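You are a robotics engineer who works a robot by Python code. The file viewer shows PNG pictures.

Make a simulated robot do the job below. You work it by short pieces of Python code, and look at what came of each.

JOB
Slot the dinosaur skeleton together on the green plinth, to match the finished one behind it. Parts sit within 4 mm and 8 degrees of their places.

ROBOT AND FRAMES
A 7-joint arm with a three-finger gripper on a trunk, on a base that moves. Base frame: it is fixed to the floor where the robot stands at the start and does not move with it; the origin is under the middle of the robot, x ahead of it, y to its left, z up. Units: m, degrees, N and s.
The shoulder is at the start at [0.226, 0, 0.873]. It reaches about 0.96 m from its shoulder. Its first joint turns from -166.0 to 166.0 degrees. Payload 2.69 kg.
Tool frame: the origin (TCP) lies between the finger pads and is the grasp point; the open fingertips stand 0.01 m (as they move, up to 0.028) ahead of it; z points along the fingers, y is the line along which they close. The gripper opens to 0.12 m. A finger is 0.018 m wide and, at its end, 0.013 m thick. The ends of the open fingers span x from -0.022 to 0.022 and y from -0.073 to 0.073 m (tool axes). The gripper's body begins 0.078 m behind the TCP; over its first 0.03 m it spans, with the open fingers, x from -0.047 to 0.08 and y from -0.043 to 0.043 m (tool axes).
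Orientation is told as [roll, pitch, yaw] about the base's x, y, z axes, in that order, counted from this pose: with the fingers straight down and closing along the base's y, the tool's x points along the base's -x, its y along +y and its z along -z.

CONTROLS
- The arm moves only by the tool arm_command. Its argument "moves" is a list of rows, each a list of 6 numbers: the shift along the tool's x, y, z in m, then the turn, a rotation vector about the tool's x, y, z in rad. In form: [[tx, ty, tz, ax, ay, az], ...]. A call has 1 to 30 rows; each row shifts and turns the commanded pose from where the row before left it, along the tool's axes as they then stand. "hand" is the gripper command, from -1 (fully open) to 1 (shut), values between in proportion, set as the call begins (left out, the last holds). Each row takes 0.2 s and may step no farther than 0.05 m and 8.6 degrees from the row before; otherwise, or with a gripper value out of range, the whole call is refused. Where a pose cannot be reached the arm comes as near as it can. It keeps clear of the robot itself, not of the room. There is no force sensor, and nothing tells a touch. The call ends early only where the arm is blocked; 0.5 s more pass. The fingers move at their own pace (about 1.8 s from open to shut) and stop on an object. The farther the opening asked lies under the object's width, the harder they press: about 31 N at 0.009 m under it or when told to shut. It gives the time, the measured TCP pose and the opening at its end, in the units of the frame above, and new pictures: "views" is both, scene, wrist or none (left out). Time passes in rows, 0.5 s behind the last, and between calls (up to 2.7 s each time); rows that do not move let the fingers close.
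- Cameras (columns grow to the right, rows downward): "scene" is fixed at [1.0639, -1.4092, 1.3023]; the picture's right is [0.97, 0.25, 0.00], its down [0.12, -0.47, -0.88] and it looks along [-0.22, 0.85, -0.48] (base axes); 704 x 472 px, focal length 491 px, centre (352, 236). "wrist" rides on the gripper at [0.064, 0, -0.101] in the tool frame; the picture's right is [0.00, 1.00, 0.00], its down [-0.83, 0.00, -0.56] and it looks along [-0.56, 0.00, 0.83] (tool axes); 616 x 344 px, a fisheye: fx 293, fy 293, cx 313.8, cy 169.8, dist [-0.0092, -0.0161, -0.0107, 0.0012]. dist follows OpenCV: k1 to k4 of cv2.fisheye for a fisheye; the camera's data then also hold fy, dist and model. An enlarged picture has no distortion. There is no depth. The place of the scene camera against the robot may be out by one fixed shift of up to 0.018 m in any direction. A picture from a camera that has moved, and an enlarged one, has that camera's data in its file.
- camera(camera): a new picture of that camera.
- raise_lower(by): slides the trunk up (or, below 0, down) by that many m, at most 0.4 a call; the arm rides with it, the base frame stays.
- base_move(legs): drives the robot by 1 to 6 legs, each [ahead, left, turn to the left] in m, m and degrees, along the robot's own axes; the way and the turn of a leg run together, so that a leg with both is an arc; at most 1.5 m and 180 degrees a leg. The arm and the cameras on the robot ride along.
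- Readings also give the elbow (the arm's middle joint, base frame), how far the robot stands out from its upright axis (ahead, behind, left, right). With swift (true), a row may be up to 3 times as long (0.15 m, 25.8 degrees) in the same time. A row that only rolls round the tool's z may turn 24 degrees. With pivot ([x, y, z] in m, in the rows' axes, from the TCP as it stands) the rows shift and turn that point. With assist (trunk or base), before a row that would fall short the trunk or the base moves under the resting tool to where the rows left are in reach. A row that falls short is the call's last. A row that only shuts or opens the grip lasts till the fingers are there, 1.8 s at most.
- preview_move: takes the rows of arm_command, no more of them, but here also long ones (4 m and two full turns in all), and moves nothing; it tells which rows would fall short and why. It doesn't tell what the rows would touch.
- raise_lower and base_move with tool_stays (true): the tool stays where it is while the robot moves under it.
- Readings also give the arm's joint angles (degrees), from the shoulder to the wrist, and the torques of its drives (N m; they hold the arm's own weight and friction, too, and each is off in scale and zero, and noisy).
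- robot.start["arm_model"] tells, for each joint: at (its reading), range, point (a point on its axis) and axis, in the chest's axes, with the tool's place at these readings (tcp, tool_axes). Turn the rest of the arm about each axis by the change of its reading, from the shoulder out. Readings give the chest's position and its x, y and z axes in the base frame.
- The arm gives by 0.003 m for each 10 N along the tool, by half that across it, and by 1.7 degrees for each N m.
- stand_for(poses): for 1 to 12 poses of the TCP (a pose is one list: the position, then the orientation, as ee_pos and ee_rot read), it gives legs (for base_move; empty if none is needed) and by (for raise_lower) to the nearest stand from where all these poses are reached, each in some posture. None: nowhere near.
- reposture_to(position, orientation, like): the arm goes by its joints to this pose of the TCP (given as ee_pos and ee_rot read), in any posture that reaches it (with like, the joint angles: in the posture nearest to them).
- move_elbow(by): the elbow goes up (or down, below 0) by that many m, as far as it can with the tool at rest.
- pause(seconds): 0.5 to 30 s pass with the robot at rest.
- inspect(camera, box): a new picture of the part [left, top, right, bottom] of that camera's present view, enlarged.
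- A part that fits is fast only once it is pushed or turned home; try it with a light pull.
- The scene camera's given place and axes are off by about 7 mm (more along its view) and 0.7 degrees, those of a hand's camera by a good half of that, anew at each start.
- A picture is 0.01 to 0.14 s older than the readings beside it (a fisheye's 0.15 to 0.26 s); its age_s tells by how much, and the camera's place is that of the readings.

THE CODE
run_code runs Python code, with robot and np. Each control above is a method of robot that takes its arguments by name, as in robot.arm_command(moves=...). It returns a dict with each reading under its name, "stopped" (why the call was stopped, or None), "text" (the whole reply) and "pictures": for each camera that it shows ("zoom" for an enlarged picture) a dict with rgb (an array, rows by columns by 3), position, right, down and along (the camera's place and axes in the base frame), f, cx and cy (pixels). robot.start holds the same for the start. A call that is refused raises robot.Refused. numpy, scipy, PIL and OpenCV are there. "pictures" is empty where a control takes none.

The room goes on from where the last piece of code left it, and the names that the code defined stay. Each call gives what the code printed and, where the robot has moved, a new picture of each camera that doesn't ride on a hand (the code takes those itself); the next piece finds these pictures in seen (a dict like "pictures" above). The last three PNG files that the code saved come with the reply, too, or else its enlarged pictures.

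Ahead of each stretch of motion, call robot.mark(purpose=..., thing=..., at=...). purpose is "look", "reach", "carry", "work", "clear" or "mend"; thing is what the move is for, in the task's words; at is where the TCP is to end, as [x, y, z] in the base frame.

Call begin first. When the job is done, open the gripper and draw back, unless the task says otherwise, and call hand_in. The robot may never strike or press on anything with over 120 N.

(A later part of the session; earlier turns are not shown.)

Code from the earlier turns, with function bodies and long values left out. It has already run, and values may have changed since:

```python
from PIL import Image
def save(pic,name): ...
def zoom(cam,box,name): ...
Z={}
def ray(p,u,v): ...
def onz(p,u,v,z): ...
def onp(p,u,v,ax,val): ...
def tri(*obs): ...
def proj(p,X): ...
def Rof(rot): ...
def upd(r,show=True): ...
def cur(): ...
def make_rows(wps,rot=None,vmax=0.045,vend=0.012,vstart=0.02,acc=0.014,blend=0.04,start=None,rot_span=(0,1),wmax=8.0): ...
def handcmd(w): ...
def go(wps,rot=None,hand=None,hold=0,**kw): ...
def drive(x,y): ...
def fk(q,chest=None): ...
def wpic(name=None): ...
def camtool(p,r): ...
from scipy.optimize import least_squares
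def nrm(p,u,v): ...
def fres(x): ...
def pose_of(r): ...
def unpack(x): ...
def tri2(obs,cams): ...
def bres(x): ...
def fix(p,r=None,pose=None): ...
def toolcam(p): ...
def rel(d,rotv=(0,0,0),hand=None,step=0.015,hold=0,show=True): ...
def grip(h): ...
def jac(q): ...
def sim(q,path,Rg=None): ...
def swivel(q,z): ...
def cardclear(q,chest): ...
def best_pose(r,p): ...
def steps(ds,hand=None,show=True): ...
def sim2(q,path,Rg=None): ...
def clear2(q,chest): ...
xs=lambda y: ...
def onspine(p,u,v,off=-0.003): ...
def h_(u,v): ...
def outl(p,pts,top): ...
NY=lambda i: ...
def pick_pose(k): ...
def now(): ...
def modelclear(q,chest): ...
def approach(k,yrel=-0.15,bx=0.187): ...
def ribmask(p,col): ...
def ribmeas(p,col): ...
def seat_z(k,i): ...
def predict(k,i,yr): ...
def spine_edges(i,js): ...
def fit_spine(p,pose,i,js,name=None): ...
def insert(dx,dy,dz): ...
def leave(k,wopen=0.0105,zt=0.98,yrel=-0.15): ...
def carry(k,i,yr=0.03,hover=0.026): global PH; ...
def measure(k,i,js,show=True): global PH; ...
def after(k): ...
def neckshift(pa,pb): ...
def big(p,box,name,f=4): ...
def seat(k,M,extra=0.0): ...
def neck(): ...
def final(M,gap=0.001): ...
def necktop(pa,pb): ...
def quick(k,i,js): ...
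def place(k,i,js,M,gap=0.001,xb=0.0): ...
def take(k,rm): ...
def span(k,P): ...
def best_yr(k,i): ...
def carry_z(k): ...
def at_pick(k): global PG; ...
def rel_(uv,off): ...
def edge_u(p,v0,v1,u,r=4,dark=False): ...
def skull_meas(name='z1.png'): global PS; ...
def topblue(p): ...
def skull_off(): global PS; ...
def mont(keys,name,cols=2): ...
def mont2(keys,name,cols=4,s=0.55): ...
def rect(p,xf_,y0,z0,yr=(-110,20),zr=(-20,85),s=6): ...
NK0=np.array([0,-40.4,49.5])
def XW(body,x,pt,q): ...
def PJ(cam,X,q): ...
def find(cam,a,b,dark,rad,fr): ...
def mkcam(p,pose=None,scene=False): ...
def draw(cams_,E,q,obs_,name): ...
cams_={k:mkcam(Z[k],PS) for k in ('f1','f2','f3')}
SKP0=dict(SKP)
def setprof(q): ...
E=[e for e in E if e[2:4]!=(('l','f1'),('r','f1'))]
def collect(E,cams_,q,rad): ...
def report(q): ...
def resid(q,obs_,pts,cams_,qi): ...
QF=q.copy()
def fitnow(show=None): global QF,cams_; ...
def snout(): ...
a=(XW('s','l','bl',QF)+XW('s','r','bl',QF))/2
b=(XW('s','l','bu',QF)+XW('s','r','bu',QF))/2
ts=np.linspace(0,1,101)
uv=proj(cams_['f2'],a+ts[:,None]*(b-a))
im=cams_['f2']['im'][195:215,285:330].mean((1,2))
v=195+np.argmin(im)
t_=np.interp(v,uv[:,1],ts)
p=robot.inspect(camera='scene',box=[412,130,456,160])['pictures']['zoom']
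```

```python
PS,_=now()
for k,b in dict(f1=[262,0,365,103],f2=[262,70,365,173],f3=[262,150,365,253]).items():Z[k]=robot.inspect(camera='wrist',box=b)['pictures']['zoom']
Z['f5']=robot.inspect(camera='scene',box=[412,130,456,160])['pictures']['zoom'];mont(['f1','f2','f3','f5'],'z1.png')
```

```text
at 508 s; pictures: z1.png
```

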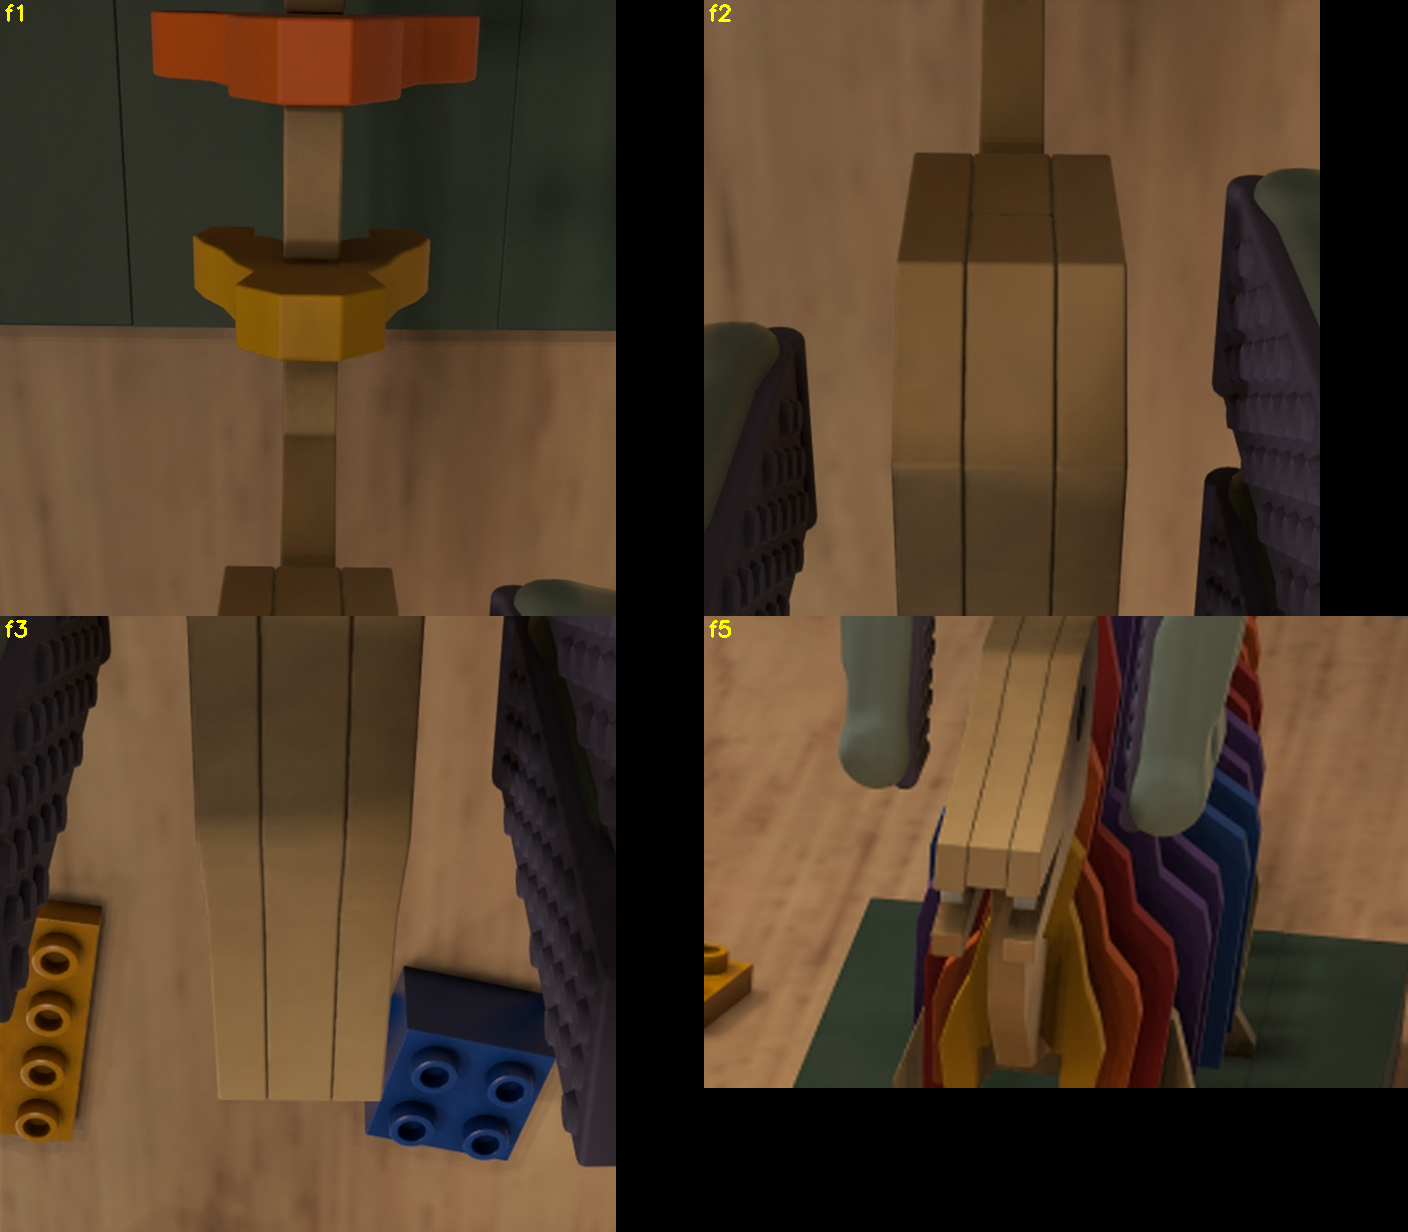

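```python
cams_={k:mkcam(Z[k],PS) for k in ('f1','f2','f3')};cams_['f5']=mkcam(Z['f5'],scene=True)
pts2=[('f2','s','l','bl',(269,154),1),('f2','s','r','bl',(347,155),1),('f2','s','l','bu',(263,262),1),('f2','s','r','bu',(352,263),1),('f2','s','l','cb',(259,465),2),('f2','s','r','cb',(352,467),2),('f3','s','l','st',(267,483),1),('f3','s','r','st',(332,484),1),
 ('f5','s','l','st',(266,230),1),('f5','s','r','st',(307,233),1),('f5','s','l','jb',(259,340),1.5),('f5','s','r','jb',(300,345),1.5)]
q=QF.copy();setprof(q);idx=[0,1,2,3,4,5,15,16]
def f(x):
    qq=q.copy();qq[idx]=x;r=[]
    for k,b,xx,n,uv,sg in pts2:r+=list((PJ(cams_[k],XW(b,xx,n,qq),qq)[0]-uv)/sg)
    return np.r_[r,(x[6:]-QF[15:17]-[0,3])/4]
s=least_squares(f,q[idx]);q[idx]=s.x;print(np.round(s.x,2),np.round(s.fun,1),'before',np.round(QF[idx],2));print(np.round(report(q),2))
draw(cams_,E,q,[],'z1.png');QS=q.copy()
for n in ('bl','cb','st','jb'):
    X=(XW('s','l',n,q)+XW('s','r',n,q))*500;print(n,np.round(X[1:]-q[7:9]+NK0[1:],1),SKP0[n])
```

```text
[ 950.17 -161.41  890.8     3.79    0.37    0.36    2.74   13.64] [ 0.7 -0.5 -0.7 -0.6 -0.4  1.   0.4  1.   0.3 -1.  -0.2 -1.5  0.5  0.4 -0.5 -0.  -0.3 -0.5 -0.1  0.1  0.3  0.7  0.1 -0.2  0.5  0.1] before [ 950.13 -161.88  892.57   -0.96   -0.13    0.87    0.83   10.41]
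[[ -0.23  10.78  -6.37]
 [ -0.52   9.9   11.73]
 [ -0.42 -10.27  12.96]]
bl [-19.7  38.4] (-21.0, 37.4)
cb [-30.1  73.4] (-28.8, 72.3)
st [-98.4  54.4] (-97.4, 58.2)
jb [-91.9  34. ] (-92.3, 37.4)
at 508 s; pictures: z1.png
```

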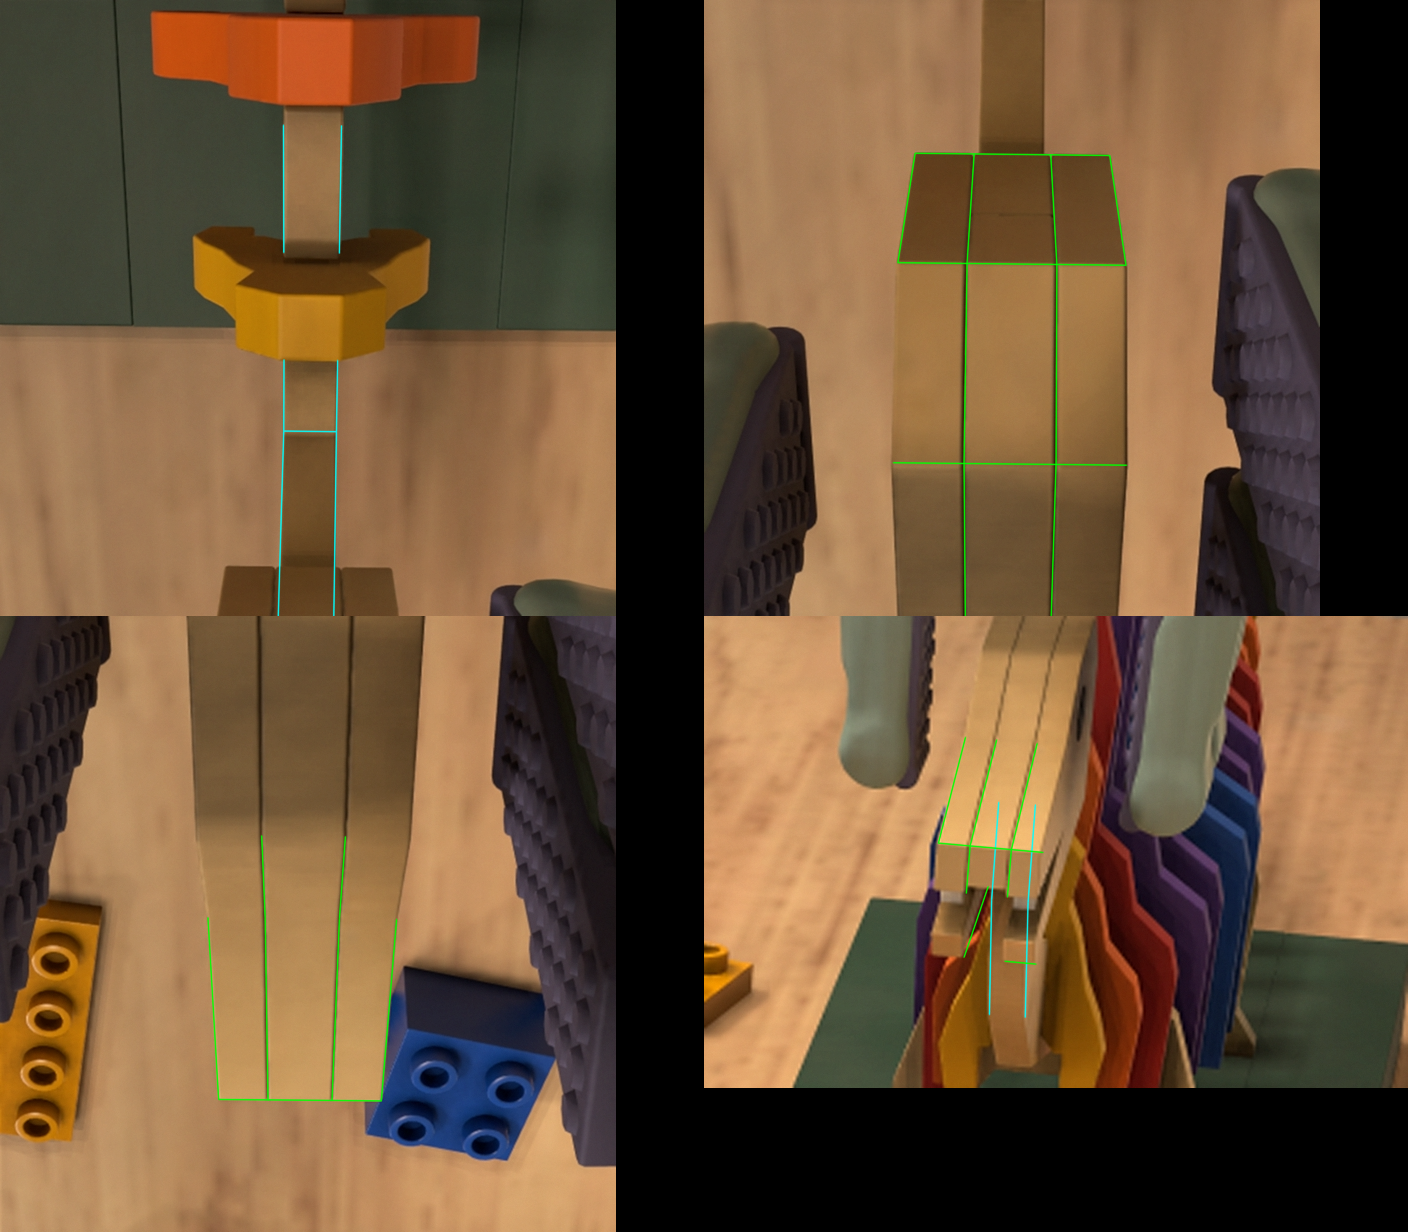

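```python
P,_=cur()
rows=make_rows([[P[0],P[1],1.08]],None,vmax=0.04)
print(len(rows),np.round(rows,4)[:,:3].tolist())
pv=robot.preview_move(moves=rows);print(pv['text'][:300])
```

```text
6 [[-0.0001, -0.0, -0.0175], [-0.0001, -0.0001, -0.0297], [-0.0001, -0.0001, -0.035], [-0.0001, -0.0001, -0.035], [-0.0001, -0.0, -0.0227], [-0.0, -0.0, -0.0105]]
every row is in reach
at 508 s; pictures: scene
```

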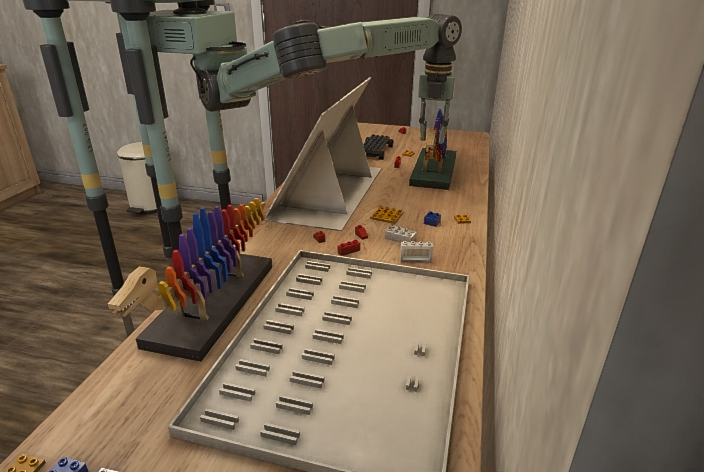

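```python
robot.mark(purpose='clear',thing='skull',at=[float(P[0]),float(P[1]),1.08])
go([[P[0],P[1],1.08]],None,hand=-1,hold=2,vmax=0.04,vstart=0.012)
Z['fin1']=robot.inspect(camera='scene',box=[385,100,502,195])['pictures']['zoom']
Z['fin2']=robot.inspect(camera='scene',box=[100,185,280,365])['pictures']['zoom']
Z['fin3']=robot.inspect(camera='wrist',box=[230,0,400,170])['pictures']['zoom']
print(snout());mont(['fin1','fin2','fin3','ns'],'z1.png')
```

```text
t 510.1 pos [0.9503, -0.1639, 1.0799] rot [0.1, 0.0, -89.5] w 0.1196 elbow [0.6804, -0.3799, 1.1969] base [0.1834, -0.2288, -0.2] chest z 1.015 
  q [35.2, 120.2, -81.1, 72.7, -62.7, 106.1, -46.6] tau [0.65, 18.94, 8.65, -3.95, -0.18, 0.01, -0.12] stopped None
29
at 510 s; pictures: scene, z1.png
```

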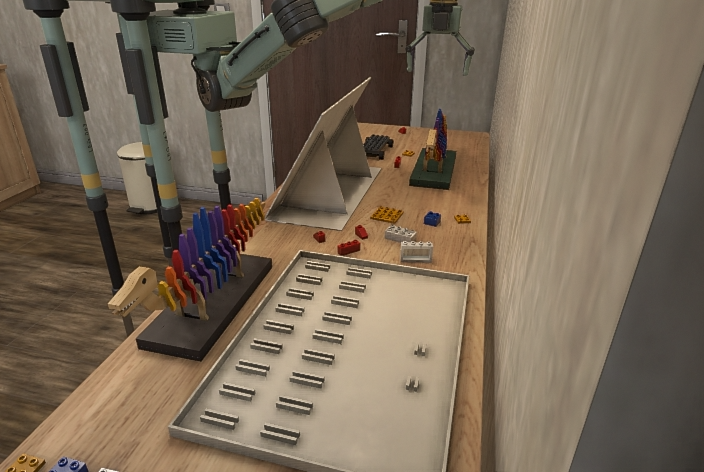

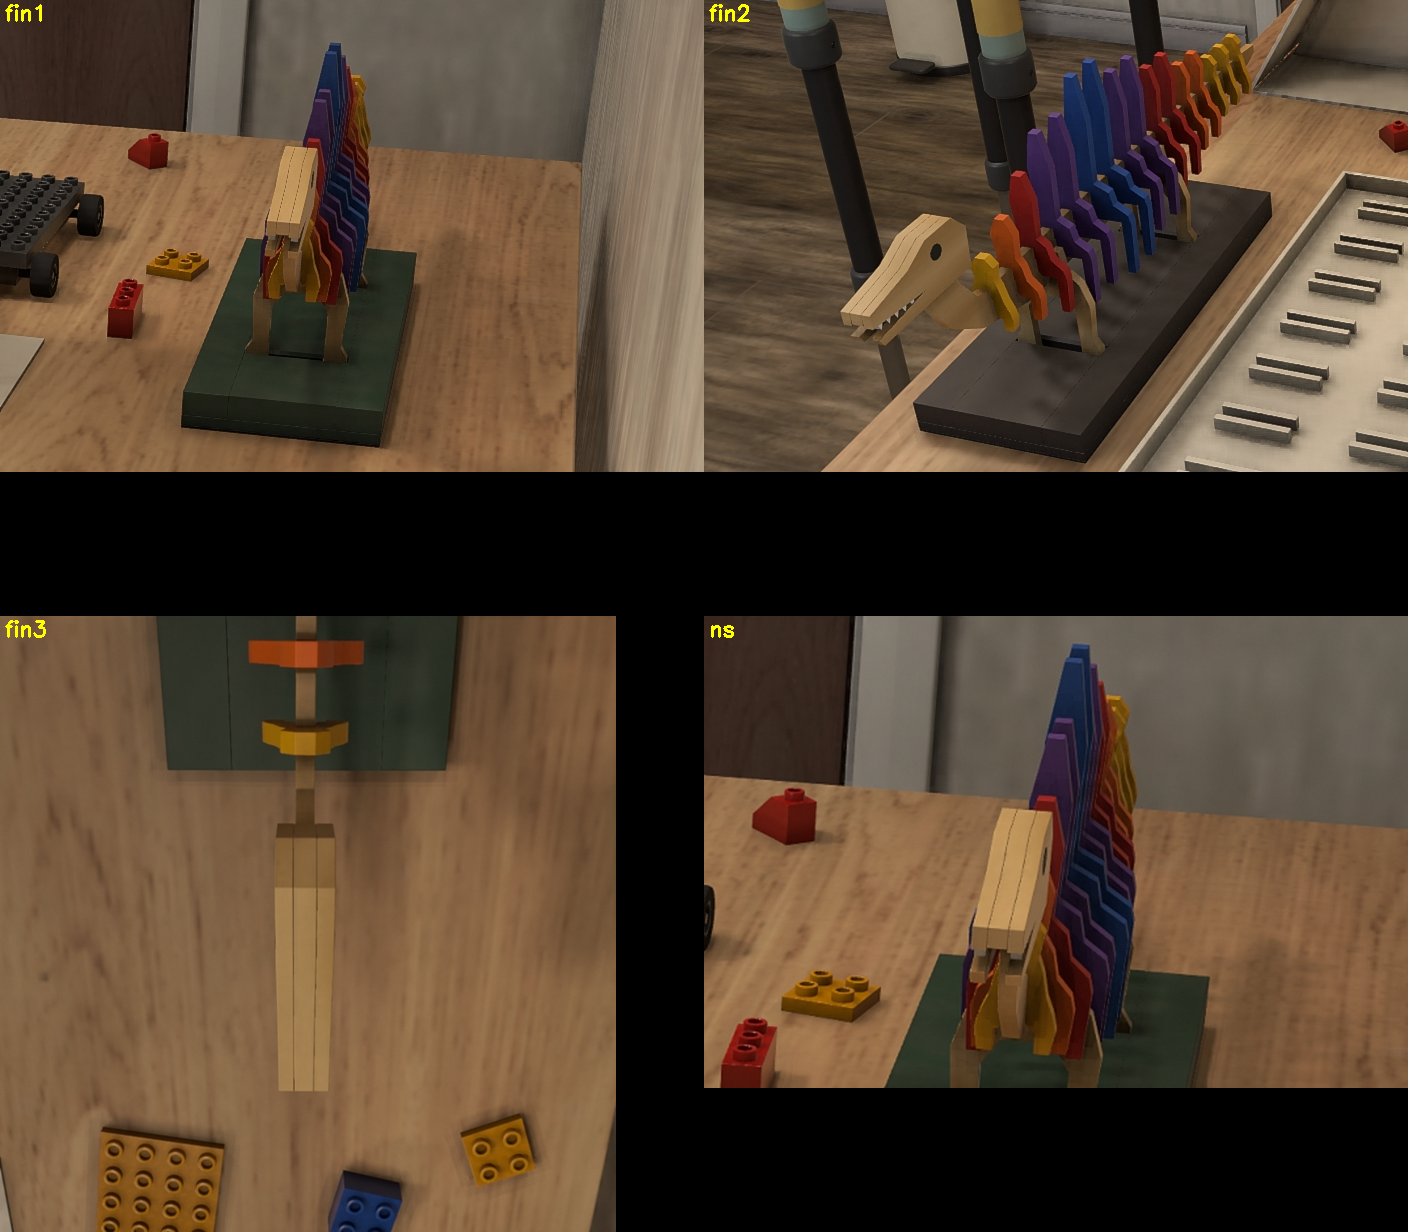

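```python
s0=np.asarray(robot.start['pictures']['scene']['rgb']).astype(int);s1_=np.asarray(robot.camera(camera='scene')['pictures']['scene']['rgb']).astype(int)
d=np.clip(np.abs(s0-s1_)*3,0,255).astype(np.uint8)
Image.fromarray(np.vstack([np.hstack([s0,s1_]).astype(np.uint8),np.hstack([d,np.clip(np.abs(Z['n1s']['rgb'].astype(int)-Z['ns']['rgb'].astype(int))*3,0,255).astype(np.uint8)])])).save('z1.png')
p=robot.inspect(camera='scene',box=[420,104,462,150])['pictures']['zoom'];Image.fromarray(np.clip(p['rgb']*1.5,0,255).astype(np.uint8)).resize((1408,944),Image.BICUBIC).save('z2.png')
```

```text
at 510 s; pictures: z1.png, z2.png
```

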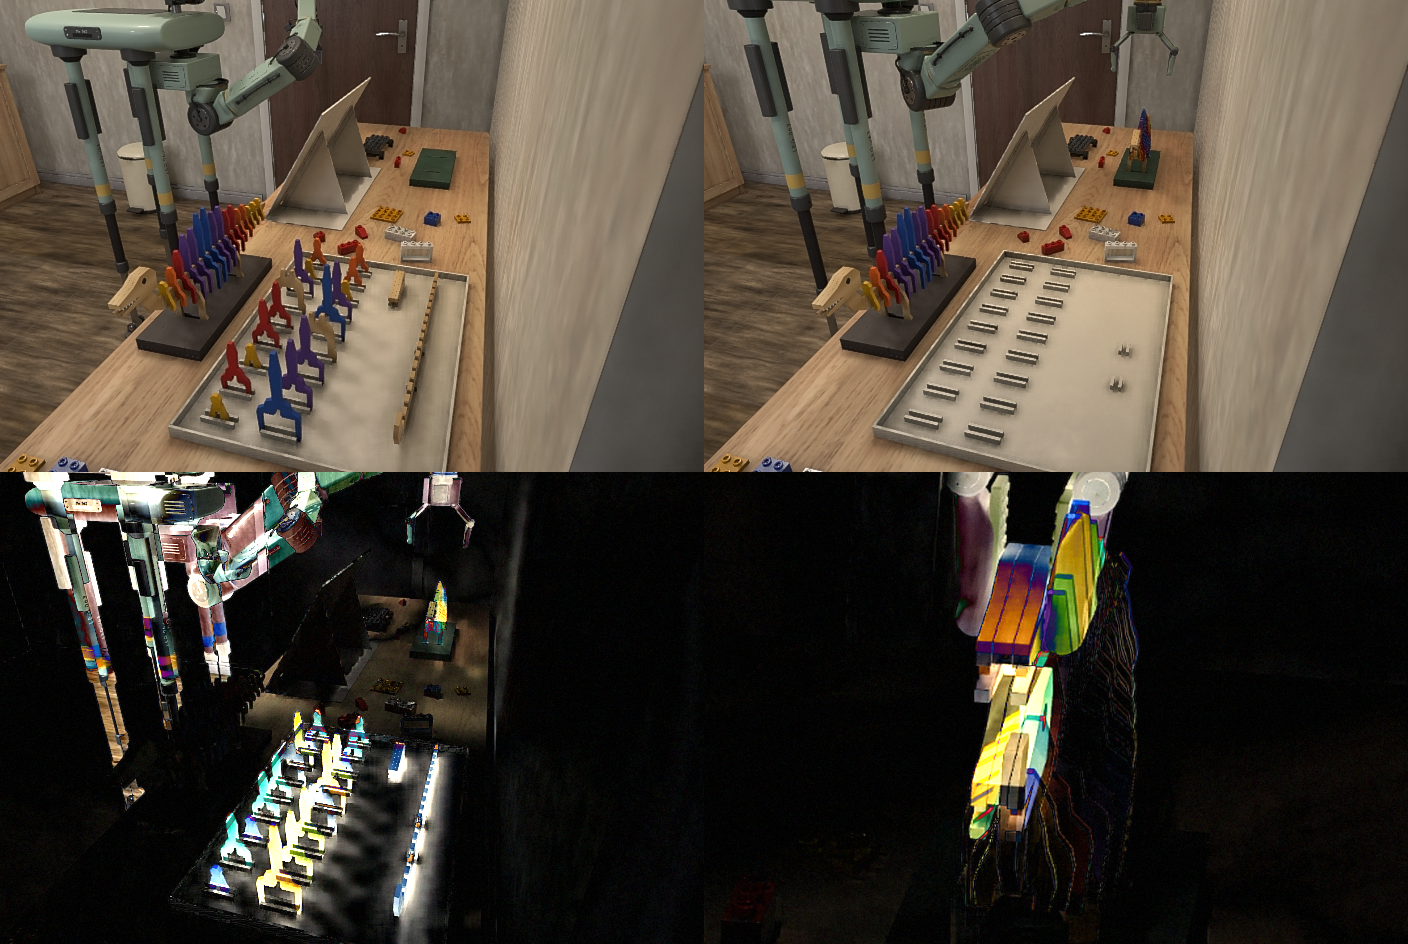

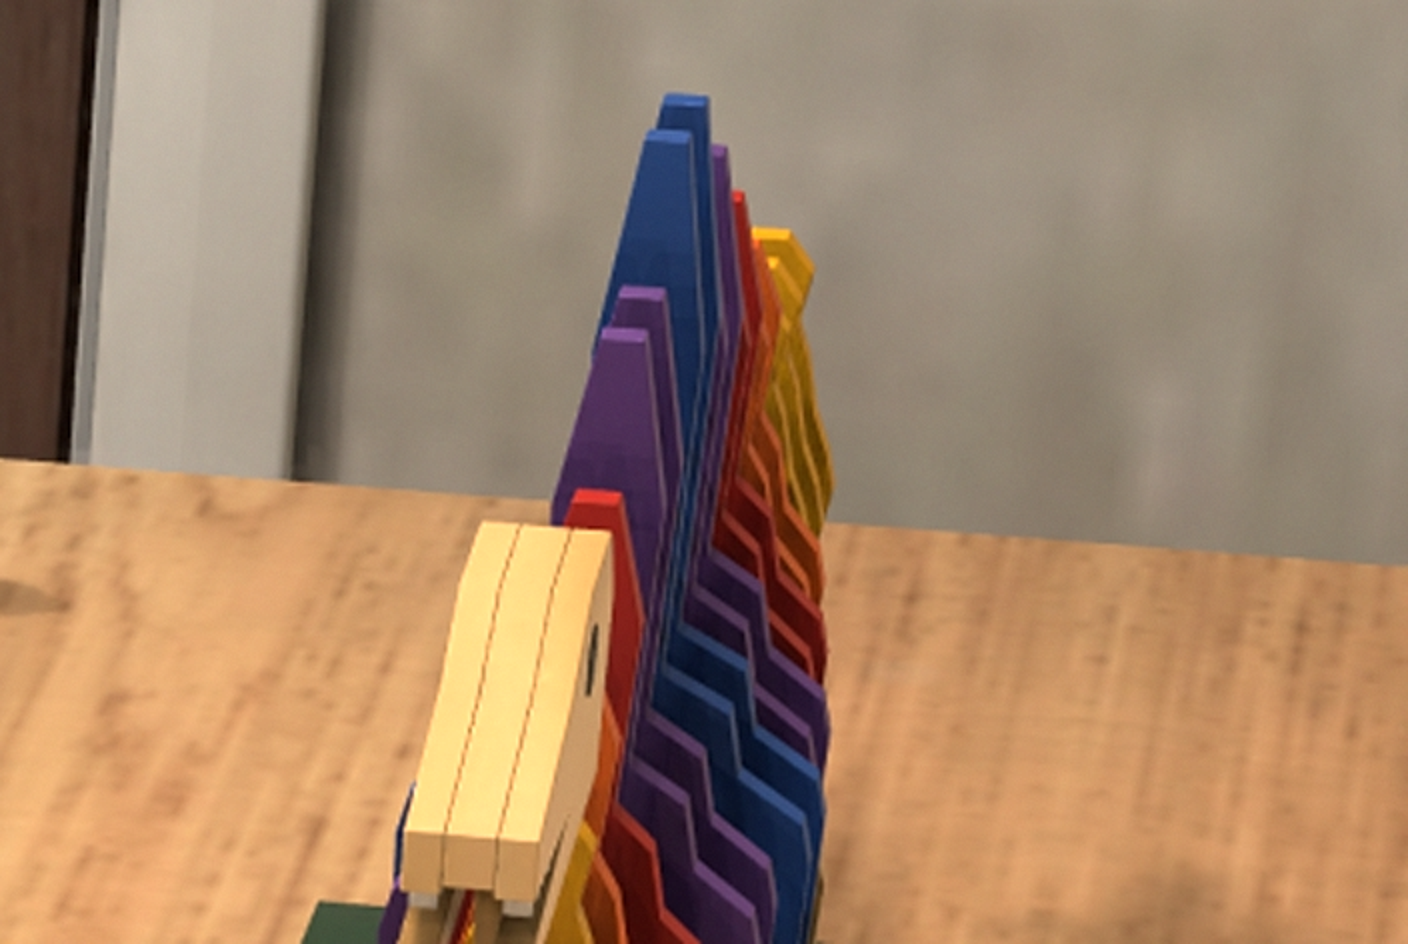

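Request:
hand_in()

```text
Handed in.
```

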